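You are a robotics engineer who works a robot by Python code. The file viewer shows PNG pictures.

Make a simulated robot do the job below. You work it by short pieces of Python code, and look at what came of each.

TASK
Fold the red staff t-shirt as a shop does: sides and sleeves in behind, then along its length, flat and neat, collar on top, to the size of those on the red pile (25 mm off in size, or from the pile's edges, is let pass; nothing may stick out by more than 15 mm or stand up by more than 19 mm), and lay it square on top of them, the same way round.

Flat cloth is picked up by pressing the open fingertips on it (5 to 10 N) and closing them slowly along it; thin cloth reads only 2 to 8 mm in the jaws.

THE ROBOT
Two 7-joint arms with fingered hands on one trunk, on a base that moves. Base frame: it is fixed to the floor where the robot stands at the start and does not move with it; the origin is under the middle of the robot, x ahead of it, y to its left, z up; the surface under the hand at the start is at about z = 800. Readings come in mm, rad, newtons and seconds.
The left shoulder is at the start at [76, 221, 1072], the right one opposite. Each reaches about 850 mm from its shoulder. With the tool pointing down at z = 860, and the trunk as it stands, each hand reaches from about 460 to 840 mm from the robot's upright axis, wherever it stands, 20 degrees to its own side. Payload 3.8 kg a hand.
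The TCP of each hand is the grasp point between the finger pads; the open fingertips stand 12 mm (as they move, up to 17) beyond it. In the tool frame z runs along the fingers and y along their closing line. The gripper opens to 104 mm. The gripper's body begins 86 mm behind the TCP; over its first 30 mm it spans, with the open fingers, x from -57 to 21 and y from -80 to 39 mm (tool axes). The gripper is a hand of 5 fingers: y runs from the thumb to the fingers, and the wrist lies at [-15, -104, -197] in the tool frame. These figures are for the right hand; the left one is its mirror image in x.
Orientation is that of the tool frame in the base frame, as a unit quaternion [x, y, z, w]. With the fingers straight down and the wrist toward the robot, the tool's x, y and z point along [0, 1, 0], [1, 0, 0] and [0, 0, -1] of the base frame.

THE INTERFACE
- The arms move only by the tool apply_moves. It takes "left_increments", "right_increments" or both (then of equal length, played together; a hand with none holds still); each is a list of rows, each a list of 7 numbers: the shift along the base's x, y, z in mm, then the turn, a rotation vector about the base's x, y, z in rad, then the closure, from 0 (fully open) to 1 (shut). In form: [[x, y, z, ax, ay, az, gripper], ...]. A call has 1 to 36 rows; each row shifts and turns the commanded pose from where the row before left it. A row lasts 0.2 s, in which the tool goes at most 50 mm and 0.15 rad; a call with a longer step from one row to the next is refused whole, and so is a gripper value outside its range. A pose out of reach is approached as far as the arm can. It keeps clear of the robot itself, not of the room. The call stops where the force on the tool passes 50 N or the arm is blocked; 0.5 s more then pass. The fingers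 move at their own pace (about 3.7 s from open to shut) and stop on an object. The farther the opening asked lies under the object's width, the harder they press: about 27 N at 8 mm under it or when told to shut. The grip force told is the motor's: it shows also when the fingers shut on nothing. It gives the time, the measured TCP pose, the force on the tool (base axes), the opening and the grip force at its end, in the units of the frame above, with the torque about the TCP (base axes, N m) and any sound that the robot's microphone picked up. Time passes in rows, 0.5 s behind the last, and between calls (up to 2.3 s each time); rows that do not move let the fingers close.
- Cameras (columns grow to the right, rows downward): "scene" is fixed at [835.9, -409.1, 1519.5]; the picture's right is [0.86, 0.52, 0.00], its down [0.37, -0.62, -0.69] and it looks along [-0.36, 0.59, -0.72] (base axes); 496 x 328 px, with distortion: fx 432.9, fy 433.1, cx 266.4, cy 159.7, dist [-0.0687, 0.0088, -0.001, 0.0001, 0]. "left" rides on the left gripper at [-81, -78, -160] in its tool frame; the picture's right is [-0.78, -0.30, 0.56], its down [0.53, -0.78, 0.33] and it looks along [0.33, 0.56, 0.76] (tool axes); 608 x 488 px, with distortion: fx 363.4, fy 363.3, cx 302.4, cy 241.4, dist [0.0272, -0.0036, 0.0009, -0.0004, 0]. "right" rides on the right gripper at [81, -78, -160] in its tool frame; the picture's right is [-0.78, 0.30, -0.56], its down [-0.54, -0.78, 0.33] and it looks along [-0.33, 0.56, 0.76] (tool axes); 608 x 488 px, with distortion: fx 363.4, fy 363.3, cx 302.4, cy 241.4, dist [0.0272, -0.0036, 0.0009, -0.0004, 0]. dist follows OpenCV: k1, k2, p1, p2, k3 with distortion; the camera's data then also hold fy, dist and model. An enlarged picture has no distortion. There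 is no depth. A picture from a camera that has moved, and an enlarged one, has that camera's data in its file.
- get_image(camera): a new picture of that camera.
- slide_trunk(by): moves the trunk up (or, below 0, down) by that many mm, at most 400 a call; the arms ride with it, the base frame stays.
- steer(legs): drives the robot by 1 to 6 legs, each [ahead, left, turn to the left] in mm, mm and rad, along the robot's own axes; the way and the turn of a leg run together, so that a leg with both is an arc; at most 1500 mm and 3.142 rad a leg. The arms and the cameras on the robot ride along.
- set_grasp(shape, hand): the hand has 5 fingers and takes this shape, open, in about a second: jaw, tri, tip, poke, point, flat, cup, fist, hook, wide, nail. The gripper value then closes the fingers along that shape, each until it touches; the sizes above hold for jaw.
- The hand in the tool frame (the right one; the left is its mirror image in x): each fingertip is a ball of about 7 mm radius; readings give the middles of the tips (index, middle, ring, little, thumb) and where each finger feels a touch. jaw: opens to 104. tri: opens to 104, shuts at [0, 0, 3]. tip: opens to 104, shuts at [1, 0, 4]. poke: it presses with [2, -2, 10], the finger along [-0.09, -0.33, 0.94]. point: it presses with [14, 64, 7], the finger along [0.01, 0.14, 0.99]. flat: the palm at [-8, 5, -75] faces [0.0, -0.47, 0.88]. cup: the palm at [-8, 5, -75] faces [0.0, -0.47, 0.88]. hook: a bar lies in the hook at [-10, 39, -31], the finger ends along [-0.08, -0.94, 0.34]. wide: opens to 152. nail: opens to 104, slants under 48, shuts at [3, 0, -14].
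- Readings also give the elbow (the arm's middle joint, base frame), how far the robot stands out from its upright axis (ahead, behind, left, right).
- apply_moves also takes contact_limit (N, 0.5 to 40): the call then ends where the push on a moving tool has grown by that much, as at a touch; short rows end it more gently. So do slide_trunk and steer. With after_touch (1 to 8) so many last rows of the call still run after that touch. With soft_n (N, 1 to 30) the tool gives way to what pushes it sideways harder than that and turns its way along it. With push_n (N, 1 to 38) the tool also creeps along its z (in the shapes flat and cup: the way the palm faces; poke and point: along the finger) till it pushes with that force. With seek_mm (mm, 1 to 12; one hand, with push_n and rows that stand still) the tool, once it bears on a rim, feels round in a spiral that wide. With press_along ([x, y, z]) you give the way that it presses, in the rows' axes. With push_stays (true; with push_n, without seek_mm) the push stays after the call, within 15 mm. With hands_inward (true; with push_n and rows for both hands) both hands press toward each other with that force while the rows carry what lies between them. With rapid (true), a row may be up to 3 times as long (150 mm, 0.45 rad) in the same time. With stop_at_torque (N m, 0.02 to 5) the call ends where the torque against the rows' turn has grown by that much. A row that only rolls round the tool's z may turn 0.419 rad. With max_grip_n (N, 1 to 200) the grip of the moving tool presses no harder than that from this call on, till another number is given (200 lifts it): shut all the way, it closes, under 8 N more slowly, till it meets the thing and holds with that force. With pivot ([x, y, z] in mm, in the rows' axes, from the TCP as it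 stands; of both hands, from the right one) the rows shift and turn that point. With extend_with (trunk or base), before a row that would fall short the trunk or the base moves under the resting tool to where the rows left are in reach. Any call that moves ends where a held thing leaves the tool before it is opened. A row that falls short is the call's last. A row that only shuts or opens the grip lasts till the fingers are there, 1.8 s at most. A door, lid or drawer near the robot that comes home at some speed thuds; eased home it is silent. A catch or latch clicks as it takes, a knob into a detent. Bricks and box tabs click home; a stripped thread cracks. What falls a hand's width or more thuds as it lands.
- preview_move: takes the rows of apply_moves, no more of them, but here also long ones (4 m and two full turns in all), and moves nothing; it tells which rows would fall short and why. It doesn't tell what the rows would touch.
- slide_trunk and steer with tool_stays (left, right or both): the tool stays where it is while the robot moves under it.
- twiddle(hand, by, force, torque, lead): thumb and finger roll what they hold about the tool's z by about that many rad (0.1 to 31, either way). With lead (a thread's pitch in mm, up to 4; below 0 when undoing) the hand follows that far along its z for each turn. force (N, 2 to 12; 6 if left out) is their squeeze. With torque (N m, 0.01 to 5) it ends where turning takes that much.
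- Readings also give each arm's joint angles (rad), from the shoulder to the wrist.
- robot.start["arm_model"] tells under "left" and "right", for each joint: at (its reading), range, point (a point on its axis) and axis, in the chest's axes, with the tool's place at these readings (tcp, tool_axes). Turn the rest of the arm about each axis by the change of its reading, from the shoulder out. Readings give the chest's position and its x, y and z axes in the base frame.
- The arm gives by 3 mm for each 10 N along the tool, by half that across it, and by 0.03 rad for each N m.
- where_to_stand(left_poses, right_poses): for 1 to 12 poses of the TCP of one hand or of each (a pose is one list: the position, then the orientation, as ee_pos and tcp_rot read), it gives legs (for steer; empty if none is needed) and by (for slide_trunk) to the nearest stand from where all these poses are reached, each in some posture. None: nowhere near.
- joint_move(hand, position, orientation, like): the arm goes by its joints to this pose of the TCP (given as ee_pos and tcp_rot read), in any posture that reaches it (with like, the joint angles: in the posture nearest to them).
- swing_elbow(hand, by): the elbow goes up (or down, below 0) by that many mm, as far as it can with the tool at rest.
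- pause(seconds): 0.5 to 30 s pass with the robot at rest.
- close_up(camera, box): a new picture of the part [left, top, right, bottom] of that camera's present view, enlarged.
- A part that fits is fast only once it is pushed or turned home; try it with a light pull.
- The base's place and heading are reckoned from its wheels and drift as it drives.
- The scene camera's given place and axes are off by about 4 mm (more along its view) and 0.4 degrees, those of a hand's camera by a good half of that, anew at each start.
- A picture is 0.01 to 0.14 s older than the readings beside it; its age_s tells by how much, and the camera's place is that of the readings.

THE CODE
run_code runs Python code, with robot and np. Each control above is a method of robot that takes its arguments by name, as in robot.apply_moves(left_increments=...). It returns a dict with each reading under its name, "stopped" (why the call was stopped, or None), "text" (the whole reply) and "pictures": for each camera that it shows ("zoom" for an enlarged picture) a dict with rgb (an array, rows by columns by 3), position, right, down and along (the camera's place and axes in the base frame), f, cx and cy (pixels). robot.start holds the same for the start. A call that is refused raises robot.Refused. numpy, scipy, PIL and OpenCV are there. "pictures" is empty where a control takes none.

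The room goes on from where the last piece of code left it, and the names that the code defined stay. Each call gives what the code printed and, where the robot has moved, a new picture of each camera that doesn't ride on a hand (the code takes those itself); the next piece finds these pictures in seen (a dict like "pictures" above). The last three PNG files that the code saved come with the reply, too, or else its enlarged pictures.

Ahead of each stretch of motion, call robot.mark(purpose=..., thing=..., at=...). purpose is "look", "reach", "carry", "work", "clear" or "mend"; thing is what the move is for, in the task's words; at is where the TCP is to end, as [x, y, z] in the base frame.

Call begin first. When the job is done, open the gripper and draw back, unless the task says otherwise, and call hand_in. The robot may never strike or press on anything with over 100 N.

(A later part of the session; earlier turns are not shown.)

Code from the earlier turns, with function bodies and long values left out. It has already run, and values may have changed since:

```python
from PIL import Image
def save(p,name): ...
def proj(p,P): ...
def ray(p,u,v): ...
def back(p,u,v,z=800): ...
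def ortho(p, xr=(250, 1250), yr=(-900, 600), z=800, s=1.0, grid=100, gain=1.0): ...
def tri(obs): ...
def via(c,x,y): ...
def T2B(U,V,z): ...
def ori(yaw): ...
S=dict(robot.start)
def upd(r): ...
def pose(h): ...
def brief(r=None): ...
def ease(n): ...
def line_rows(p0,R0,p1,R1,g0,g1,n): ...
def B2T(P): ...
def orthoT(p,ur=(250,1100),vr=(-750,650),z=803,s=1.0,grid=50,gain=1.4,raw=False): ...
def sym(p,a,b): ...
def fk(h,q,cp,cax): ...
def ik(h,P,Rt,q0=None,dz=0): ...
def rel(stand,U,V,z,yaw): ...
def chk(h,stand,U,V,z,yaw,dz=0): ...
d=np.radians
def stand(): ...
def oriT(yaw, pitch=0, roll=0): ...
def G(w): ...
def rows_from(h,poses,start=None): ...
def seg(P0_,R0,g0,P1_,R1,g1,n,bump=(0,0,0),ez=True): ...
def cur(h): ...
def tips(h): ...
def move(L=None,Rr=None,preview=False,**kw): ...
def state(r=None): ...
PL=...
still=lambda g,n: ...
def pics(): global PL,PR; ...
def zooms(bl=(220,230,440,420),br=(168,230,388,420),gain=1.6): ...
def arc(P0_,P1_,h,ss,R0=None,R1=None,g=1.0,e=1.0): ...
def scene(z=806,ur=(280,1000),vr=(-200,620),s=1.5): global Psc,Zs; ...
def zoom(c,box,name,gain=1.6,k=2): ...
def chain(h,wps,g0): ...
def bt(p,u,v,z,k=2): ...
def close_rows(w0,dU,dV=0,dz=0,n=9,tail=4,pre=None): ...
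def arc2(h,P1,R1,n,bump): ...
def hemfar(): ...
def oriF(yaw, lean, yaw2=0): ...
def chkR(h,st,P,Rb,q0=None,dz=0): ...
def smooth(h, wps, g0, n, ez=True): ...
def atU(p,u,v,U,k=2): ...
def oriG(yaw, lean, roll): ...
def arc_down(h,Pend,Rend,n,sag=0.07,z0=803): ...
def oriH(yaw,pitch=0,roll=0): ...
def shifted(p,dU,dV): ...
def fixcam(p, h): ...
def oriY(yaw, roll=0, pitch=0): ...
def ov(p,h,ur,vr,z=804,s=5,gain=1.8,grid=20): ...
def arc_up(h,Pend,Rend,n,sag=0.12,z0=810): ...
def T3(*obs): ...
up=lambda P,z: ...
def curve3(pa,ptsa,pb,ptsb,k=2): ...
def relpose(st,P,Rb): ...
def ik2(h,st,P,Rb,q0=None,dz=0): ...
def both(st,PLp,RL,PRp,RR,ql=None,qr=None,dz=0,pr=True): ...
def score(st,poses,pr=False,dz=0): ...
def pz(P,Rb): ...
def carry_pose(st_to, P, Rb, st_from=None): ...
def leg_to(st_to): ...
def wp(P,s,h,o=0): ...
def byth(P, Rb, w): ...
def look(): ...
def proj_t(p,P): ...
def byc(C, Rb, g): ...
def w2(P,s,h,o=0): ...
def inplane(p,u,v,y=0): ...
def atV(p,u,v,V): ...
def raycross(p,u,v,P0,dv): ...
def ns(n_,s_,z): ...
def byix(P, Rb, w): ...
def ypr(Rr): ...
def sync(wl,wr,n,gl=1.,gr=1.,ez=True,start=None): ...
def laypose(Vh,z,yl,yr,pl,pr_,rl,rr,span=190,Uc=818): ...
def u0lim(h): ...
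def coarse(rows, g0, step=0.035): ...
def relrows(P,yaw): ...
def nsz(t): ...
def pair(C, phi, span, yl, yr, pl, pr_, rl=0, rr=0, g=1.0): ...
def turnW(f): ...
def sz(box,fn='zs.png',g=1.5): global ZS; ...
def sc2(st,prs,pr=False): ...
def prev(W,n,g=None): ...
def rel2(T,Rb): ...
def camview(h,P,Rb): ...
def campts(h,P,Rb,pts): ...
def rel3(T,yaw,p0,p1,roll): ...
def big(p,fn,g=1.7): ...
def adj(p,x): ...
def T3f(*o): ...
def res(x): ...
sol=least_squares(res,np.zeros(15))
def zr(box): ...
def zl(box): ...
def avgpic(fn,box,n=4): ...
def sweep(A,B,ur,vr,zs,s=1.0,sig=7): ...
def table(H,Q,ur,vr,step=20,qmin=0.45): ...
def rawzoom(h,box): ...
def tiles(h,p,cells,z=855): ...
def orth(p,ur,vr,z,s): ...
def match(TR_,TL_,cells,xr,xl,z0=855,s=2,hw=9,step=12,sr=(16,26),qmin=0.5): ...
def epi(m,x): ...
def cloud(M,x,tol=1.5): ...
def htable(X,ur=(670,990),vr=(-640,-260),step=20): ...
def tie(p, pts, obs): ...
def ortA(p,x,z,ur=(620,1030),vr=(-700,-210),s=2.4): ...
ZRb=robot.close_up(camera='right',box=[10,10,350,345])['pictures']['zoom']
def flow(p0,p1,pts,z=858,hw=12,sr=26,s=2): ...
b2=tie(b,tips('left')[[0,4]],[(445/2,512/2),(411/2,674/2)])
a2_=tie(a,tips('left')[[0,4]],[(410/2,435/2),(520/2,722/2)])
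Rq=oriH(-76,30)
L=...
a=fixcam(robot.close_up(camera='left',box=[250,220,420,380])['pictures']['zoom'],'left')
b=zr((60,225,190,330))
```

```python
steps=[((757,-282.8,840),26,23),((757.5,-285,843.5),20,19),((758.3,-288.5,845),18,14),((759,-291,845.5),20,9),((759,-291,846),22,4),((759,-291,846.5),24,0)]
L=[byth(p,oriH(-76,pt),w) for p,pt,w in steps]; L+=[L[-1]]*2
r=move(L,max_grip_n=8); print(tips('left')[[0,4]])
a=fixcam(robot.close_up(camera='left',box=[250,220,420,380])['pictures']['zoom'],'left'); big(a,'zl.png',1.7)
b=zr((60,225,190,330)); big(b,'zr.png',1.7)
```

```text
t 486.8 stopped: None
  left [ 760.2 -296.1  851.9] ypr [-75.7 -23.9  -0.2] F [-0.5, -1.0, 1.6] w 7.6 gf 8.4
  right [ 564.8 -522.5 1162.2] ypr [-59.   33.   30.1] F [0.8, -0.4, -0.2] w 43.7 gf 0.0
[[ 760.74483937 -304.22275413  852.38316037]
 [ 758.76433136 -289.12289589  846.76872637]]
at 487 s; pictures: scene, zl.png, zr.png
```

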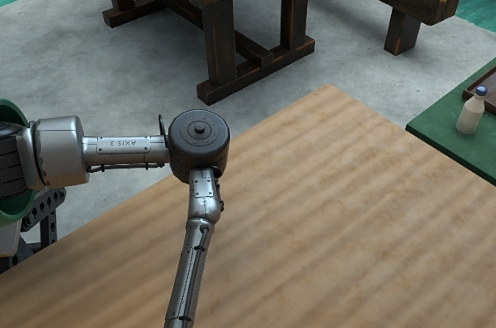

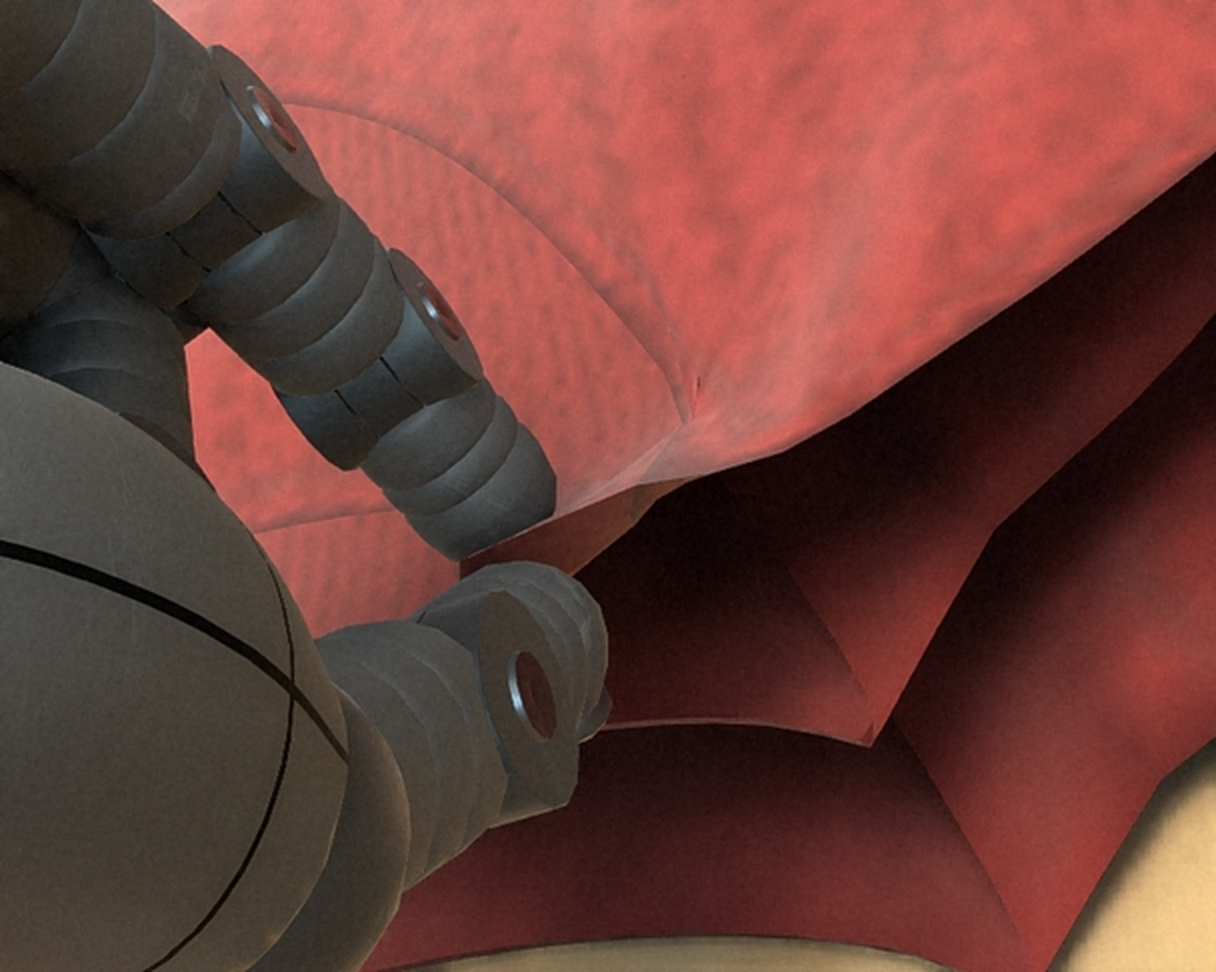

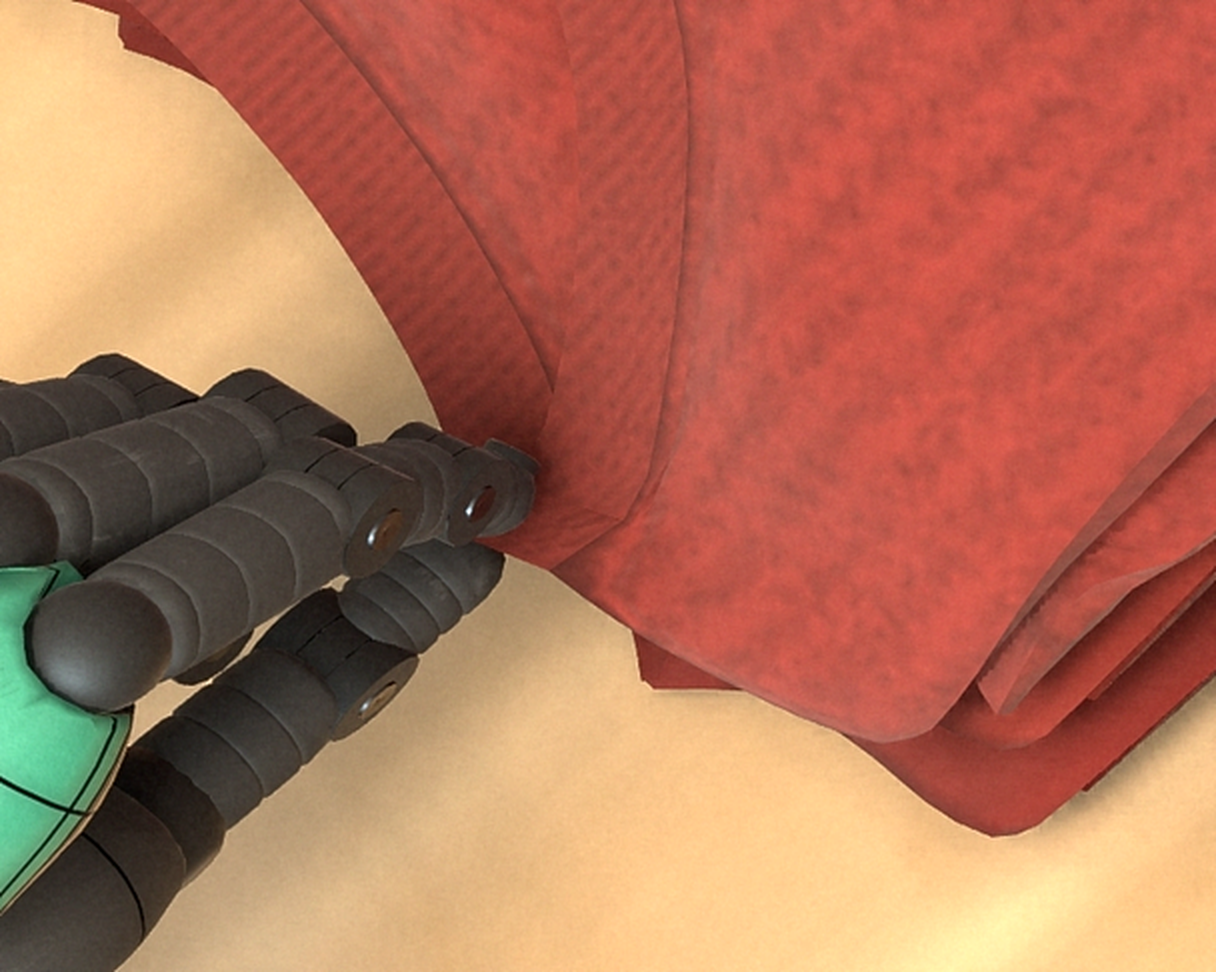

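```python
robot.mark(purpose='mend',thing='top half of the folded red staff t-shirt',at=[float(v) for v in T2B(738,-296,858)])
P,Rb=cur('left')
L=smooth('left',[(P+[-2,0,7],Rb,1.0),(P+[-14,0,9],Rb,1.0)],1.0,6)
r=move(L); print(tips('left')[[0,4]])
def pic_r(): return robot.close_up(camera='right',box=[10,10,350,345])['pictures']['zoom']
ZRc=pic_r()
grid=[(u,v) for v in(-360,-440,-560,-615) for u in(725,830,900,950)]
def pflow(p0,p1):
    o=flow(p0,p1,grid)
    for i in range(0,len(o),4): print('V',o[i][0][1],'  '.join(f'U{x[0][0]}:({x[1][0]:.1f},{x[1][1]:.1f}) q{x[2]}' for x in o[i:i+4]))
pflow(ZRb,ZRc); ortA(ZRc,sol.x[:6],845).save('o.png')
a=robot.close_up(camera='left',box=[230,100,560,400])['pictures']['zoom']; big(a,'zl.png',1.7)
```

```text
t 488.3 stopped: None
  left [ 746.5 -295.8  860.7] ypr [-75.6 -23.9  -0.1] F [-0.4, -0.5, 0.4] w 7.4 gf 7.9
  right [ 564.8 -522.4 1162.2] ypr [-59.   33.   30.1] F [0.8, -0.3, 0.0] w 43.7 gf 0.0
[[ 747.04245005 -303.91060431  861.18049638]
 [ 745.52271157 -289.10754561  855.63975201]]
V -360 U725:(-1.5,1.0) q0.58  U830:(-9.0,2.0) q0.87  U900:(-10.5,0.5) q0.83  U950:(-8.5,3.5) q0.77
V -440 U725:(-0.5,-0.0) q0.8  U830:(-3.0,3.0) q0.91  U900:(-2.0,5.0) q0.74  U950:(-7.5,3.0) q0.85
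V -560 U725:(1.0,-0.5) q0.79  U830:(-1.0,0.5) q0.93  U900:(-1.5,2.0) q0.85  U950:(-1.0,2.0) q0.52
V -615 U725:(1.0,-1.0) q0.85  U830:(-0.0,-0.0) q0.85  U900:(-1.0,1.0) q0.78  U950:(-0.0,1.0) q0.84
at 488 s; pictures: scene, o.png, zl.png
```

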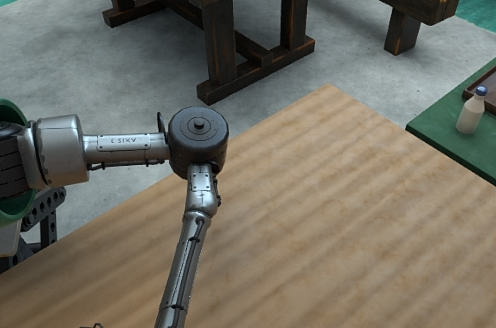

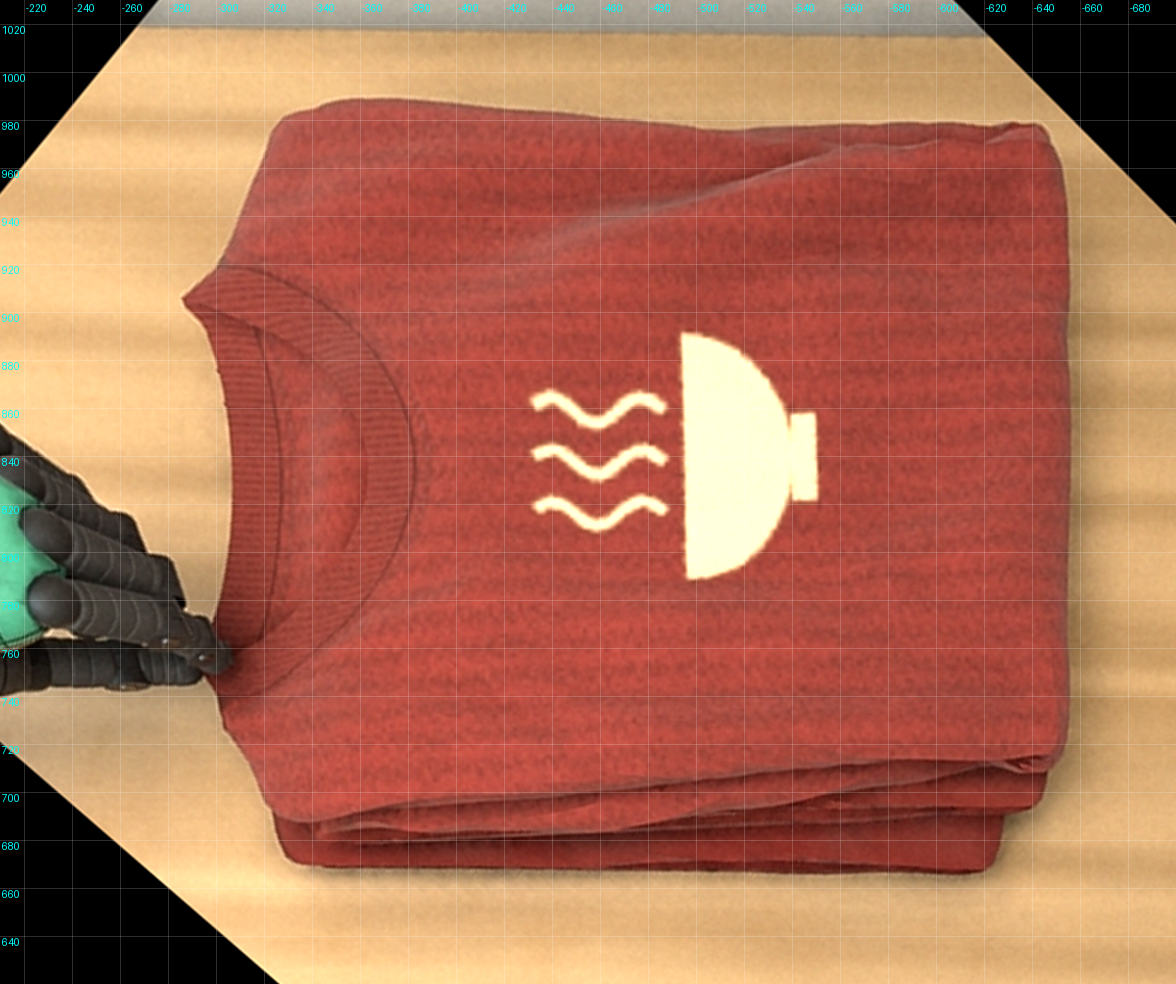

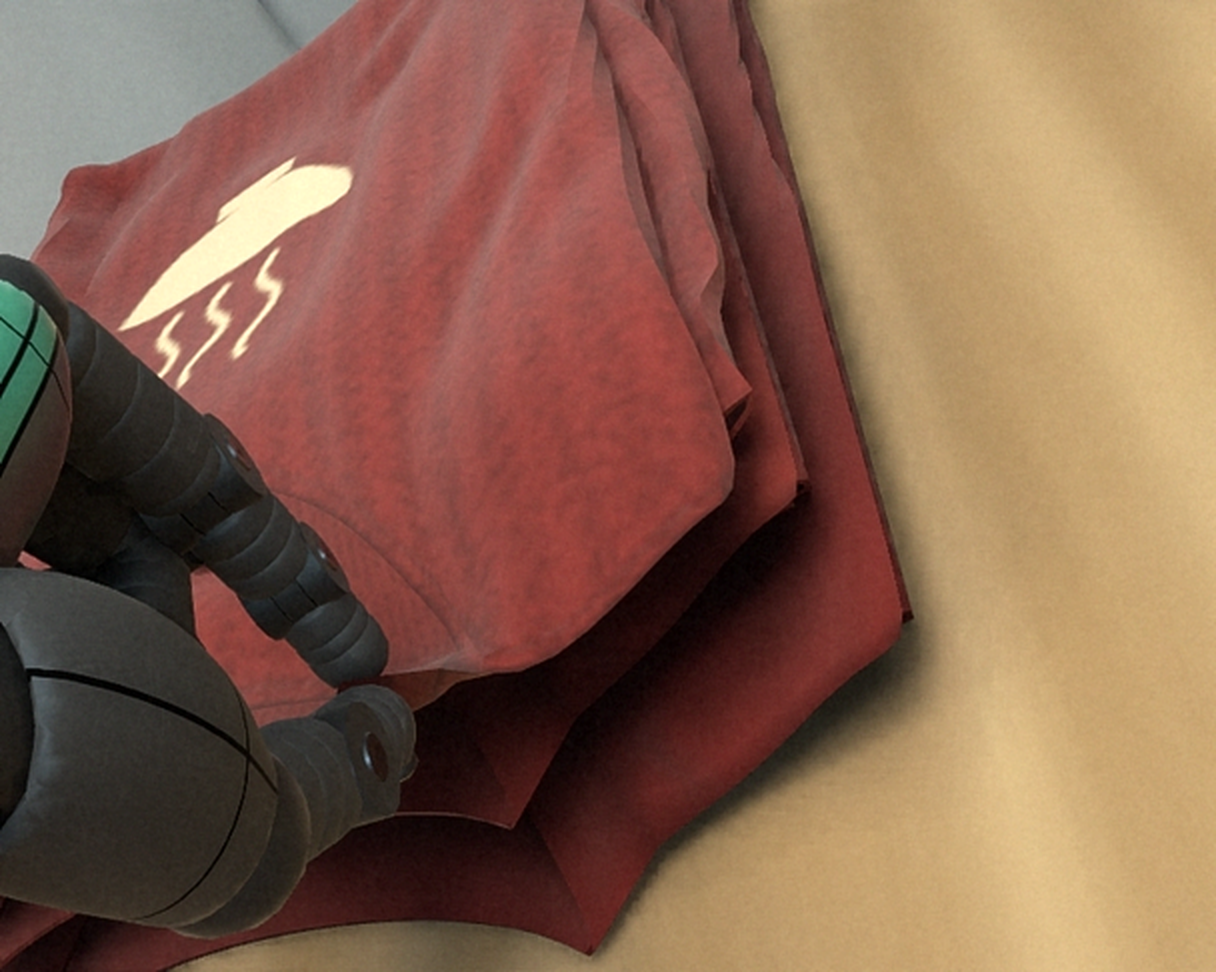

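```python
print(stand())
for h in ('left','right'):
    print(h, cur(h))
    print(tips(h))
Z=pic_r()
pics()
```

```text
(np.float64(159.88184706674755), np.float64(-290.48112671656514), np.float64(-0.6023127101529867))
left (array([ 746.51566145, -295.79693578,  860.7       ]), Rotation.from_matrix(array([[ 9.98576064e-01, -4.83698234e-02, -2.24989875e-02],
                            [-5.33375998e-02, -9.12953917e-01, -4.04561795e-01],
                            [-9.71956262e-04,  4.05185767e-01, -9.14233859e-01]])))
[[ 747.04245005 -303.91060431  861.18049638]
 [ 747.89400063 -267.07747367  911.84315866]
 [ 763.42419522 -259.56243971  919.82108575]
 [ 773.62195994 -254.22266426  922.57470024]
 [ 745.52271157 -289.10754561  855.63975201]]
right (array([ 564.76759847, -522.41708406, 1162.2       ]), Rotation.from_matrix(array([[ 0.90494935,  0.1966939 ,  0.37733034],
                            [-0.06304974, -0.81498316,  0.57604442],
                            [ 0.42082229, -0.5450816 , -0.72511699]])))
[[ 577.69737898 -540.46734429 1143.40242352]
 [ 546.56276545 -552.64920898 1194.81767431]
 [ 529.40767827 -559.17704142 1196.27039151]
 [ 517.82410504 -564.33074262 1196.28436078]
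 [ 552.46189478 -499.27782673 1176.43110773]]
at 488 s; pictures: h.png
```

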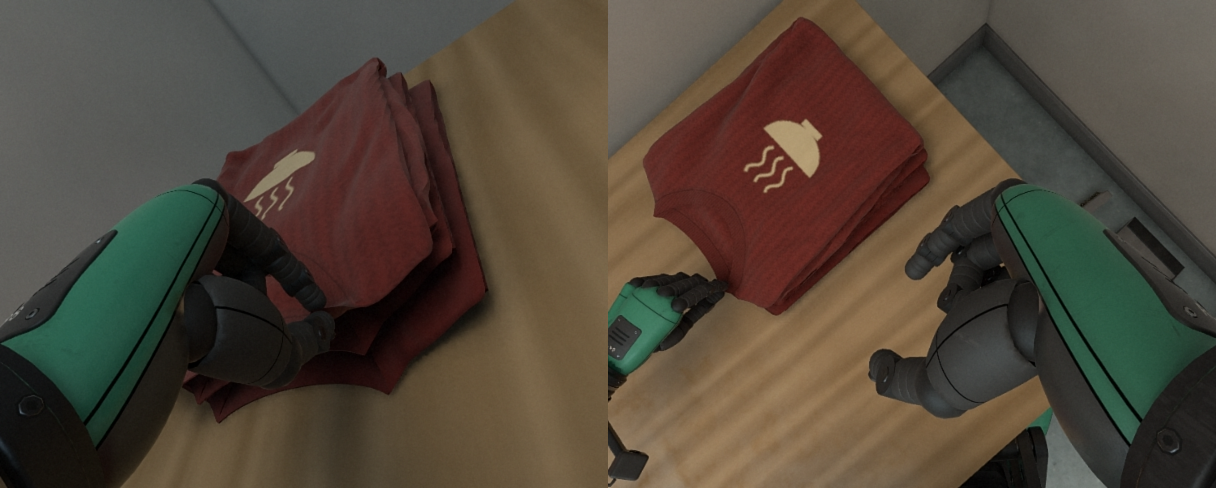

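```python
big(Z,'z.png')
o=ortA(Z,sol.x[:6],850)
(o if hasattr(o,'save') else Image.fromarray(o)).save('o.png')
big(PL,'l.png')
```

```text
at 488 s; pictures: z.png, o.png, l.png
```

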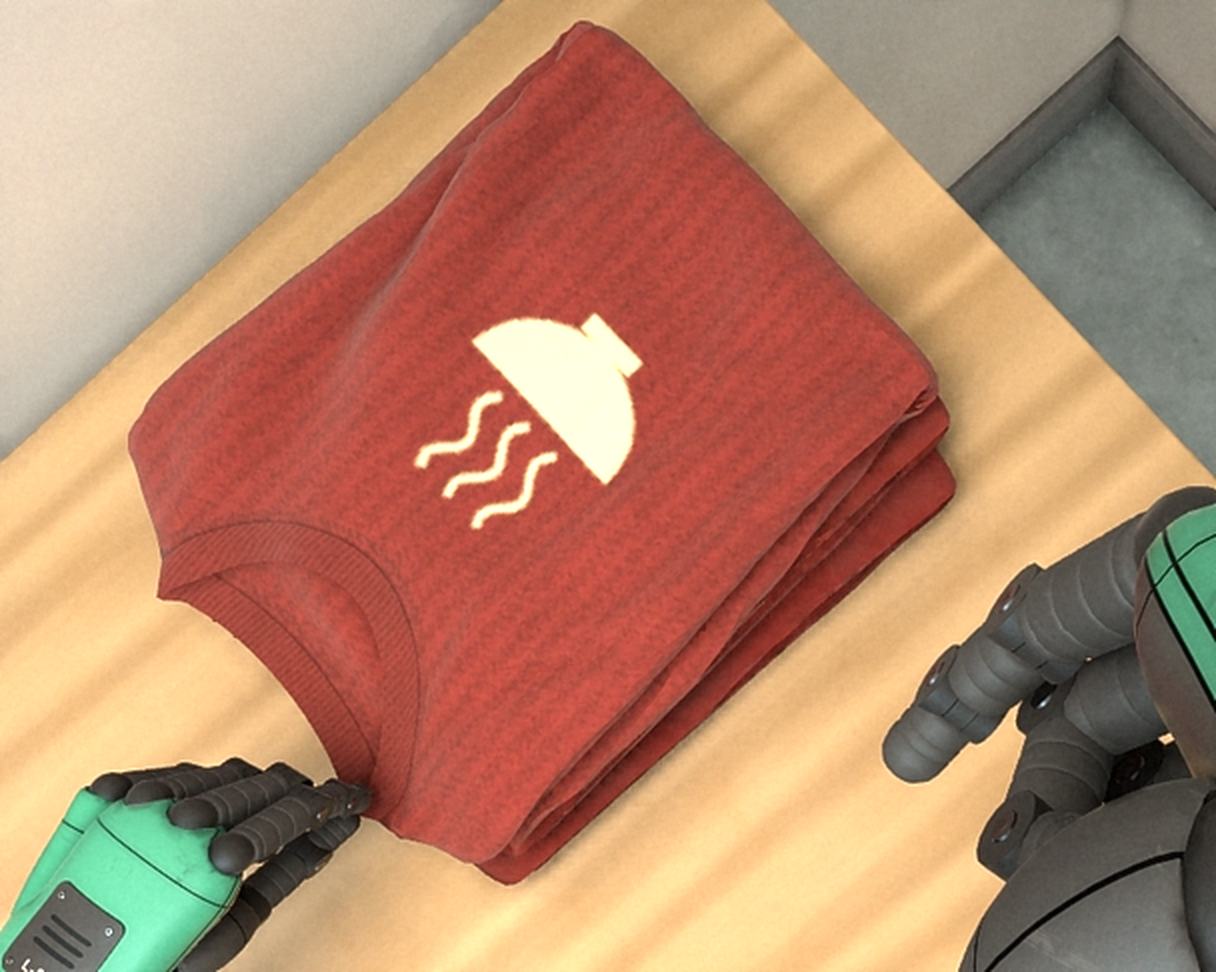

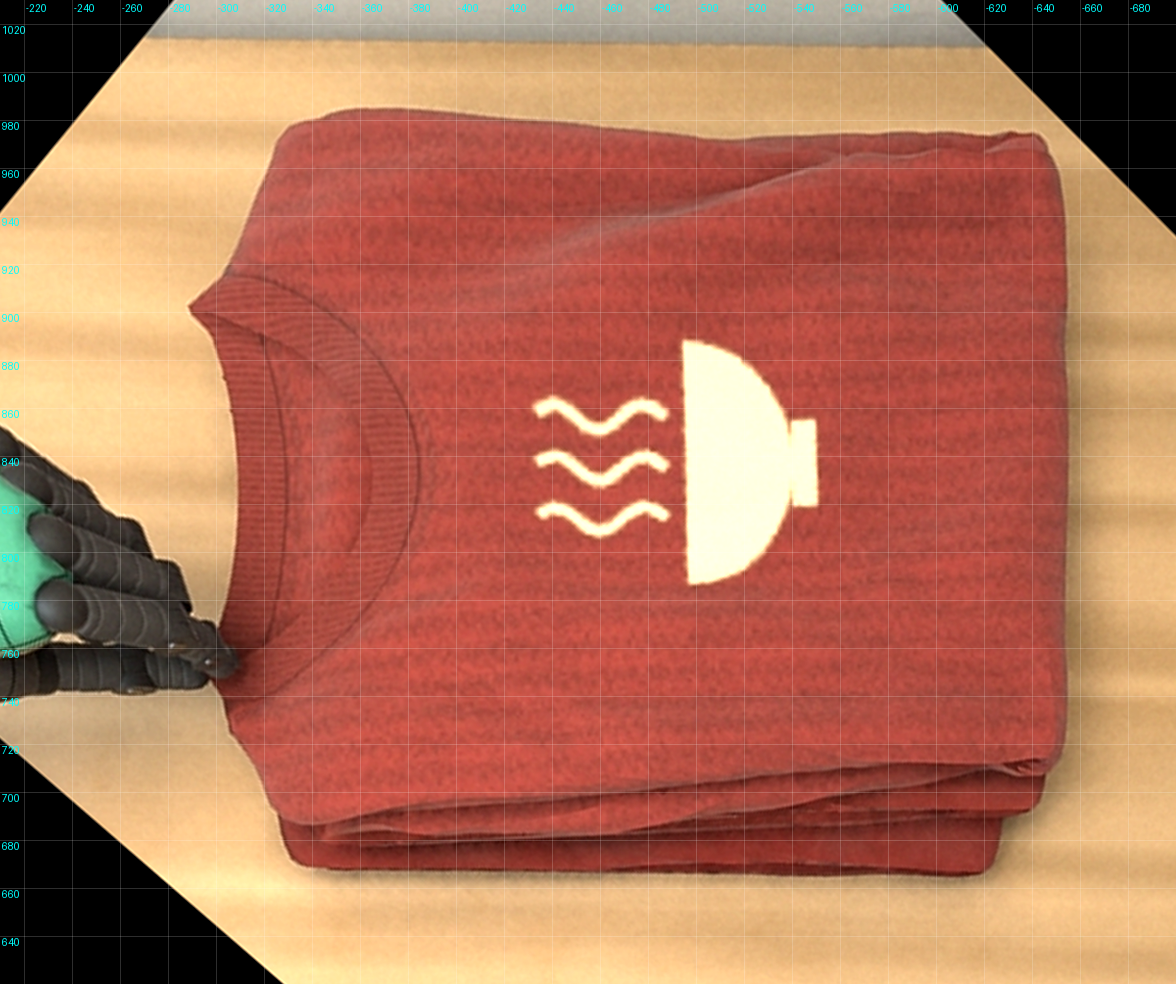

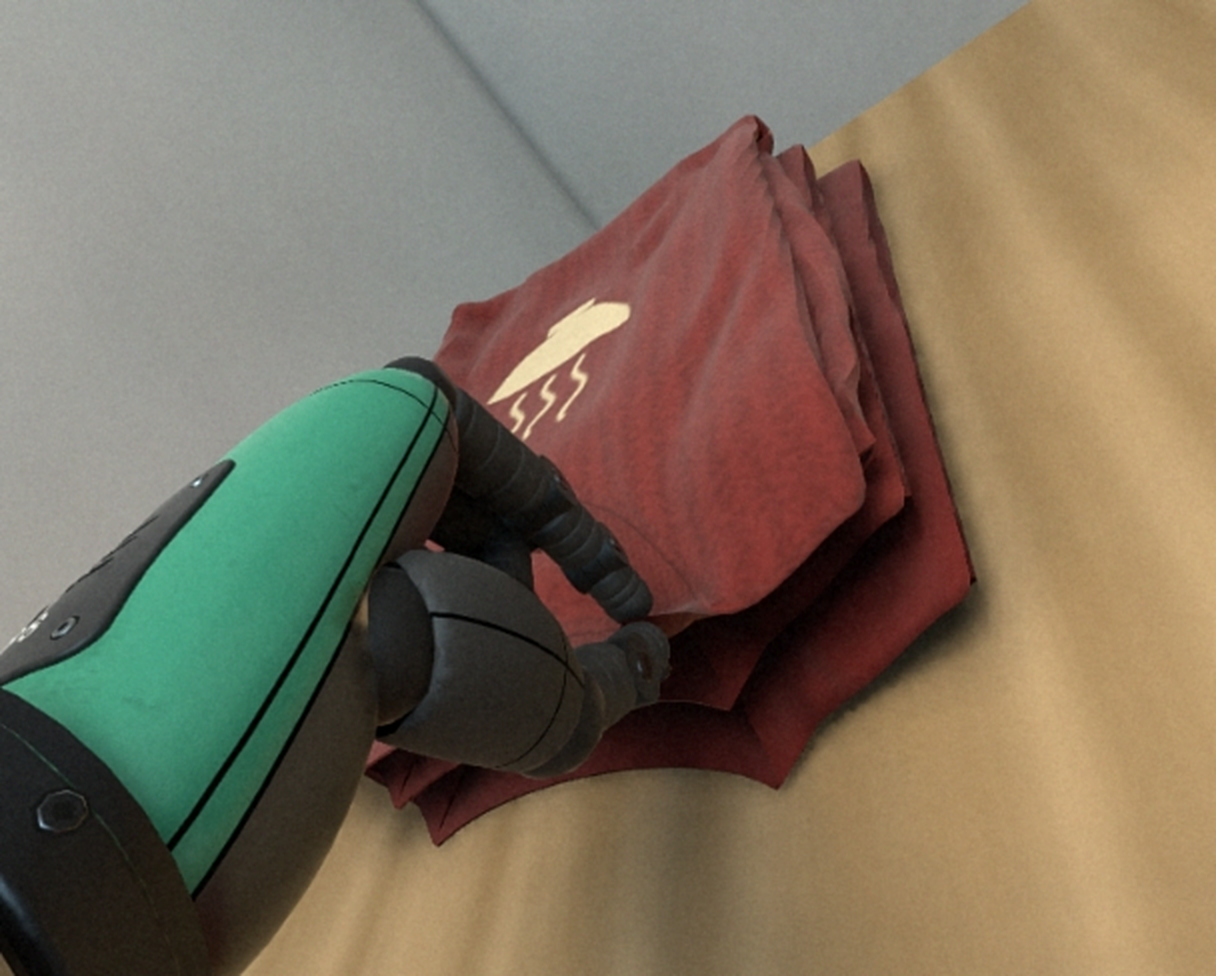

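```python
def tcp_for(pt,Rb,off): return np.array(pt,float)-B2T(Rb.apply(off))
def b2(P): return list(map(float,T2B(*P)))
st0=stand()
print('u0lim',u0lim(st0[2]),u0lim(d(-45)),u0lim(d(-55)))
for st in [st0,(150,-330,d(-45)),(140,-330,d(-55)),(135,-330,d(-62))]:
    print('stand',np.round(st,2))
    for yaw,pitch in [(-65,0),(-65,-15),(-65,-25),(-50,-10),(-75,-10)]:
        Rb=oriH(yaw,pitch); P=tcp_for((905,-655,824),Rb,[0.5,59,3.5])
        s=ik2('left',st,P,Rb); 
        P2=tcp_for((905,-655,824),Rb,[-2,-1,3]); s2=ik2('left',st,P2,Rb)
        print('  ',yaw,pitch,'open tip',np.round(P),'e %.1f m %.2f j%d'%(s['e'],s['m'],s['j']),' poke e %.1f m %.2f j%d'%(s2['e'],s2['m'],s2['j']))
    for yaw in(-40,-55,-70):
        Rb=oriH(yaw,28); P=tcp_for((950,-630,870),Rb,[0,90,-22]); s=ik2('left',st,P,Rb); print('   flat',yaw,np.round(P),'e %.1f m %.2f j%d'%(s['e'],s['m'],s['j']))
for yaw,pitch in [(-65,0),(-65,-15),(-65,-25)]:
    Rb=oriH(yaw,pitch); P=tcp_for((905,-655,824),Rb,[0.5,59,3.5])
    print(yaw,pitch,move([(P,Rb,0.)],preview=True))
```

```text
u0lim 163.3829532838294 149.0136726052349 139.29323112502414
stand [ 159.88 -290.48   -0.6 ]
   -65 0 open tip [ 880. -602.  828.] e 0.0 m 0.51 j4  poke e 31.4 m 0.16 j4
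   -65 -15 open tip [ 881. -604.  843.] e 26.3 m 0.16 j4  poke e 63.4 m 0.16 j4
   -65 -25 open tip [ 883. -608.  852.] e 51.4 m 0.16 j4  poke e 86.0 m 0.16 j4
   -50 -10 open tip [ 868. -611.  838.] e 4.6 m 0.16 j4  poke e 46.0 m 0.16 j4
   -75 -10 open tip [ 890. -600.  838.] e 24.3 m 0.16 j4  poke e 58.0 m 0.16 j4
   flat -40 [ 897. -586.  808.] e 0.0 m 0.97 j2
   flat -55 [ 910. -573.  808.] e 0.0 m 1.01 j2
   flat -70 [ 926. -565.  808.] e 0.0 m 0.75 j4
stand [ 150.   -330.     -0.79]
   -65 0 open tip [ 880. -602.  828.] e 0.0 m 0.93 j6  poke e 0.0 m 0.51 j4
   -65 -15 open tip [ 881. -604.  843.] e 0.0 m 0.59 j4  poke e 24.6 m 0.16 j4
   -65 -25 open tip [ 883. -608.  852.] e 14.3 m 0.16 j4  poke e 47.0 m 0.16 j4
   -50 -10 open tip [ 868. -611.  838.] e 0.0 m 0.74 j6  poke e 6.4 m 0.16 j4
   -75 -10 open tip [ 890. -600.  838.] e 0.0 m 0.60 j4  poke e 20.1 m 0.16 j4
   flat -40 [ 897. -586.  808.] e 0.0 m 0.96 j4
   flat -55 [ 910. -573.  808.] e 0.0 m 1.11 j4
   flat -70 [ 926. -565.  808.] e 0.0 m 1.03 j5
stand [ 140.   -330.     -0.96]
   -65 0 open tip [ 880. -602.  828.] e 0.0 m 0.98 j6  poke e 0.0 m 0.81 j4
   -65 -15 open tip [ 881. -604.  843.] e 0.0 m 0.66 j6  poke e 7.7 m 0.16 j4
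   -65 -25 open tip [ 883. -608.  852.] e 0.0 m 0.36 j4  poke e 29.6 m 0.16 j4
   -50 -10 open tip [ 868. -611.  838.] e 0.0 m 0.75 j6  poke e 0.0 m 0.61 j4
   -75 -10 open tip [ 890. -600.  838.] e 0.0 m 0.72 j6  poke e 3.7 m 0.16 j4
   flat -40 [ 897. -586.  808.] e 0.0 m 0.86 j4
   flat -55 [ 910. -573.  808.] e 0.0 m 1.02 j4
   flat -70 [ 926. -565.  808.] e 0.0 m 0.90 j5
stand [ 135.   -330.     -1.08]
   -65 0 open tip [ 880. -602.  828.] e 0.0 m 1.07 j6  poke e 0.0 m 0.94 j4
   -65 -15 open tip [ 881. -604.  843.] e 0.0 m 0.68 j6  poke e 0.0 m 0.39 j4
   -65 -25 open tip [ 883. -608.  852.] e 0.0 m 0.52 j6  poke e 18.8 m 0.16 j4
   -50 -10 open tip [ 868. -611.  838.] e 0.0 m 0.79 j6  poke e 0.0 m 0.79 j4
   -75 -10 open tip [ 890. -600.  838.] e 0.0 m 0.75 j6  poke e 0.0 m 0.50 j4
   flat -40 [ 897. -586.  808.] e 0.0 m 0.81 j4
   flat -55 [ 910. -573.  808.] e 0.0 m 0.96 j2
   flat -70 [ 926. -565.  808.] e 0.0 m 1.05 j2
-65 0 every row is in reach
-65 -15 left hand would fall short: row 1 (row 1: the arm is stretched; short by 30.0 mm and 0.07 rad; the last pose is in reach with the trunk moved by -100.0 mm; with extend_with the robot looks for a place from which the rows are in reach)
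left fingertips at the last pose, as now bent (base frame): [[659.0, -846.0, 838.0], [669.0, -851.0, 899.0], [686.0, -850.0, 907.0], [698.0, -848.0, 912.0], [659.0, -832.0, 843.0]]
-65 -25 left hand would fall short: row 1 (row 1: the arm is stretched; short by 57.0 mm and 0.14 rad; no clear posture reaches the last pose from here; it does with the base 100.0 mm ahead and 0.0 to the left and the trunk moved by -150.0; with extend_with the robot looks for a place from which the rows are in reach)
left fingertips at the last pose, as now bent (base frame): [[660.0, -849.0, 846.0], [671.0, -865.0, 906.0], [688.0, -865.0, 913.0], [700.0, -863.0, 918.0], [659.0, -836.0, 854.0]]
at 488 s; pictures: scene
```

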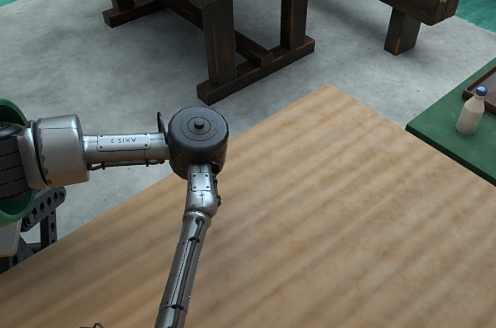

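```python
P0,R0=cur('left'); TH=tips('left')[4]
robot.mark(purpose='clear',thing='collar of the red staff t-shirt',at=b2((752,-250,900)))
w1=byth(TH+[0,0,-2],R0,13); w2=byth(TH+[0,1,-2.5],R0,22); w3=byth(TH+[0,14,-2.5],R0,28); w4=byth(TH+[1,34,0],R0,32)
rows=[w1,w2,w2]+[byth(TH+[0,7,-2.5],R0,25),w3,byth(TH+[0,24,-2],R0,31),byth(TH+[1,34,2],R0,34),byth(TH+[3,41,12],R0,37),byth(TH+[5,44,26],R0,40),byth(TH+[7,44,38],R0,43)]
print(move(rows,preview=True))
r=move(rows,contact_limit=2.5)
print(tips('left'))
ZRd=pic_r(); big(ZRd,'z.png'); pics(); big(PL,'l.png')
pflow(ZRc,ZRd) if False else None
```

```text
every row is in reach
t 492.3 stopped: None
  left [ 758.5 -269.6  907.2] ypr [-75.5 -23.9  -0.2] F [-0.7, -0.1, 0.6] w 41.2 gf 0.0
  right [ 564.9 -522.4 1162.2] ypr [-59.   33.   30.1] F [0.7, -0.5, -0.2] w 43.7 gf 0.1
[[ 765.1763179  -296.9233511   914.84972445]
 [ 761.82509318 -245.32543654  948.73961242]
 [ 775.36166675 -234.84506727  955.09044197]
 [ 785.68804884 -228.7545372   960.57872735]
 [ 753.36513424 -245.29678676  893.12775871]]
at 492 s; pictures: scene, z.png, h.png, l.png
```

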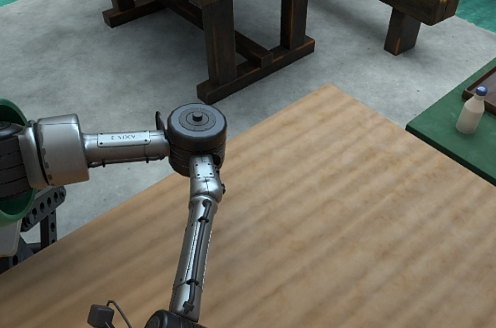

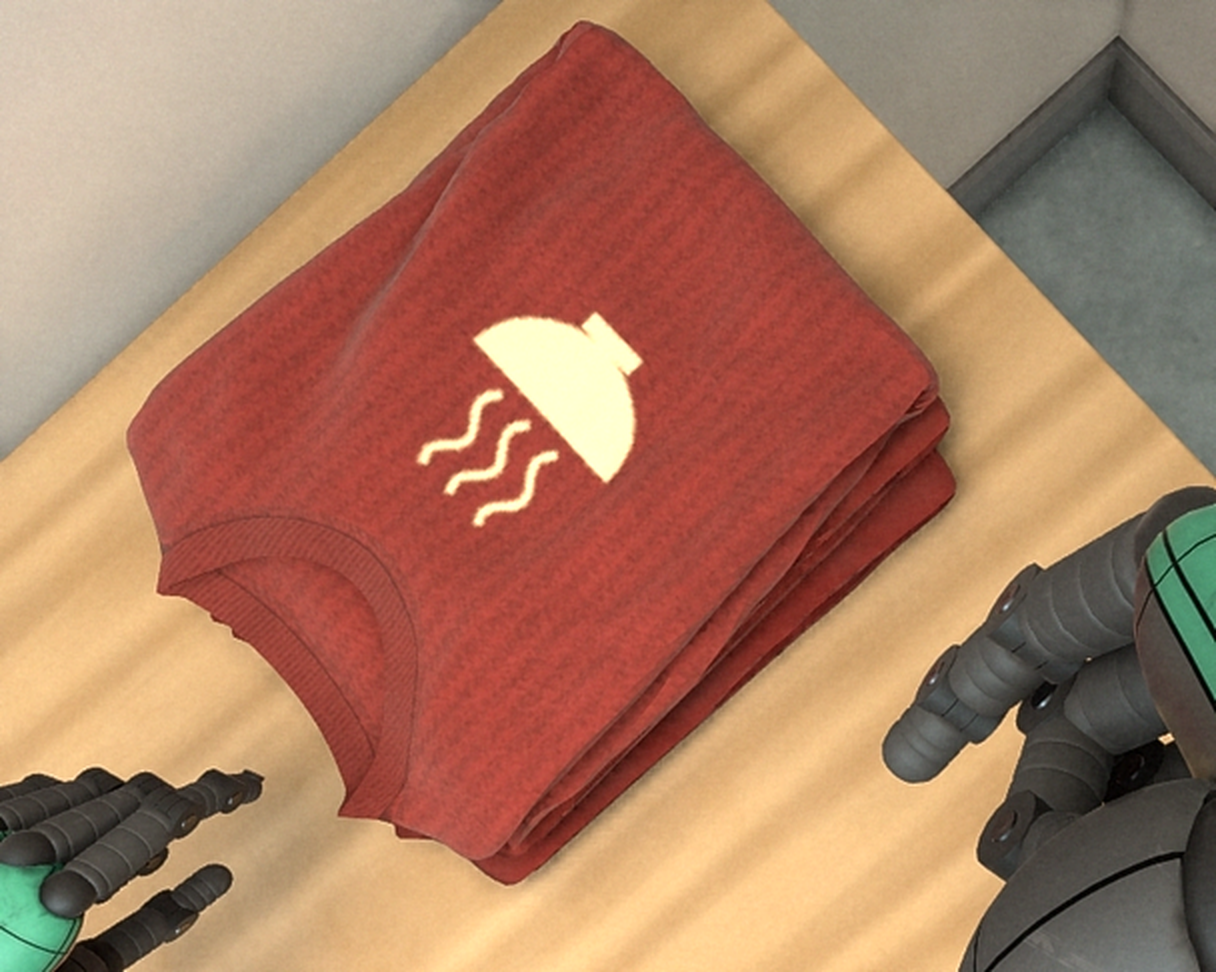

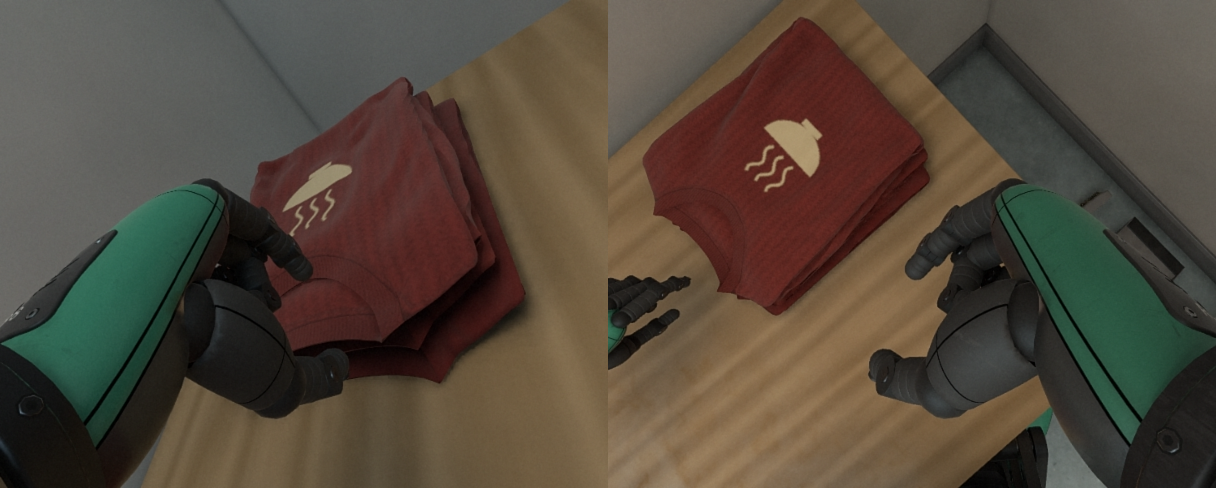

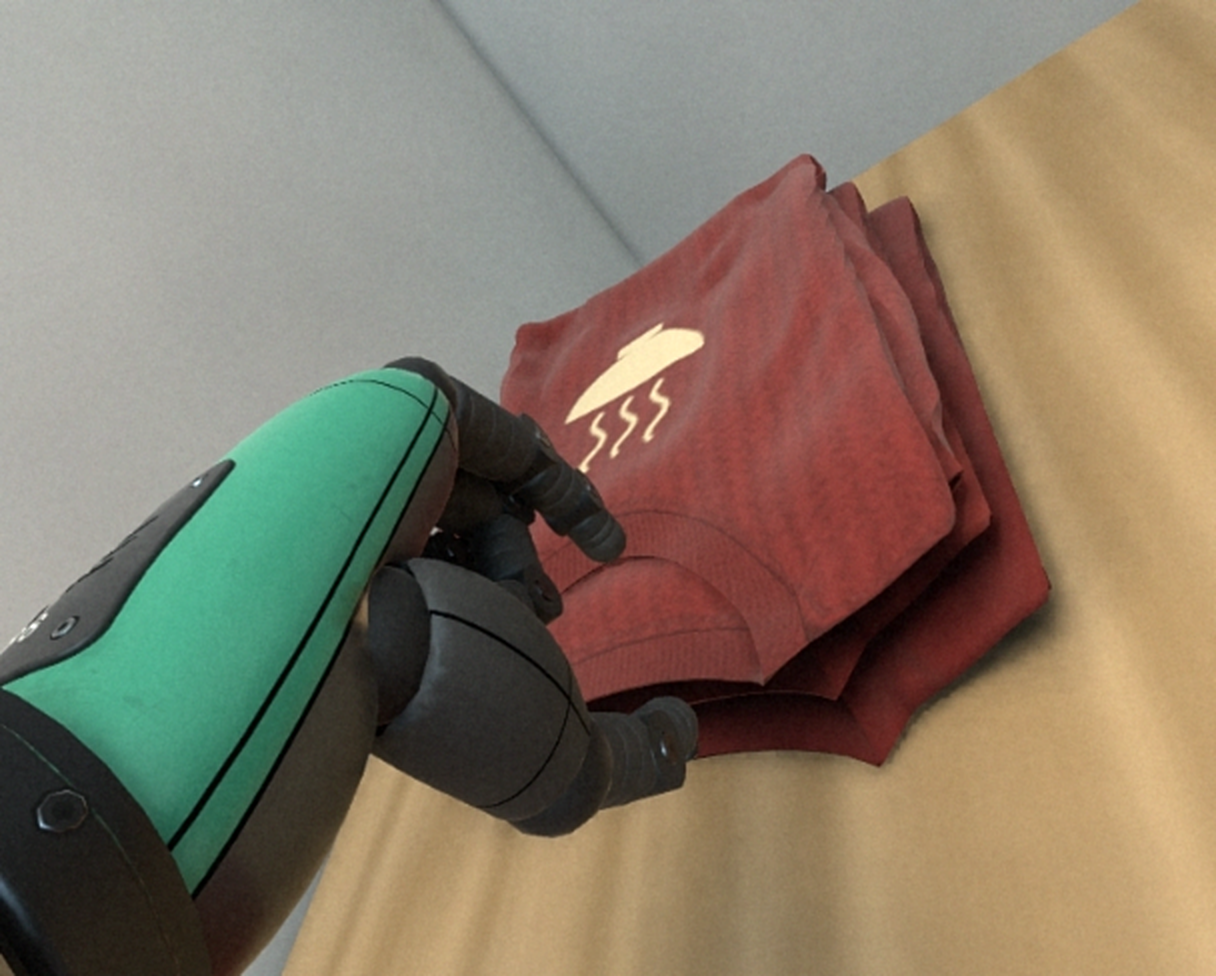

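```python
PLd=PL
robot.mark(purpose='mend',thing='top shirt of the red pile (slid by my thumb)',at=b2((885,-620,832)))
r=upd(robot.set_grasp(shape='hook',hand='left')); state(r); print(S['left_fingertips']); print(tips('left'))
def sv(o,fn): (o if hasattr(o,'save') else Image.fromarray(o)).save(fn)
sv(ortA(ZRd,sol.x[:6],826),'o1.png')
sv(ortA(ZRd,sol.x[:6],862),'o2.png')
pics()
```

```text
t 493.9 stopped: None
  left [ 758.4 -269.6  907.1] ypr [-75.5 -23.9  -0.2] F [-0.6, 0.2, 0.2] w 40.0 gf 0.1
  right [ 564.9 -522.4 1162.2] ypr [-59.   33.   30.1] F [0.9, -0.2, -0.2] w 43.7 gf 0.0
[[-7.4, 33.6, -16.4], [10.7, 38.0, -9.8], [28.8, 34.9, -14.5], [47.5, 23.7, -28.3], [-48.6, 48.0, -42.5]]
[[ 757.36261022 -294.76694642  935.73372196]
 [ 776.54668187 -296.74559602  931.42253414]
 [ 792.90441672 -287.64318264  934.40256458]
 [ 807.09506541 -267.64424089  942.41741448]
 [ 718.2037606  -307.51584799  965.56759543]]
at 494 s; pictures: scene, o1.png, o2.png, h.png
```

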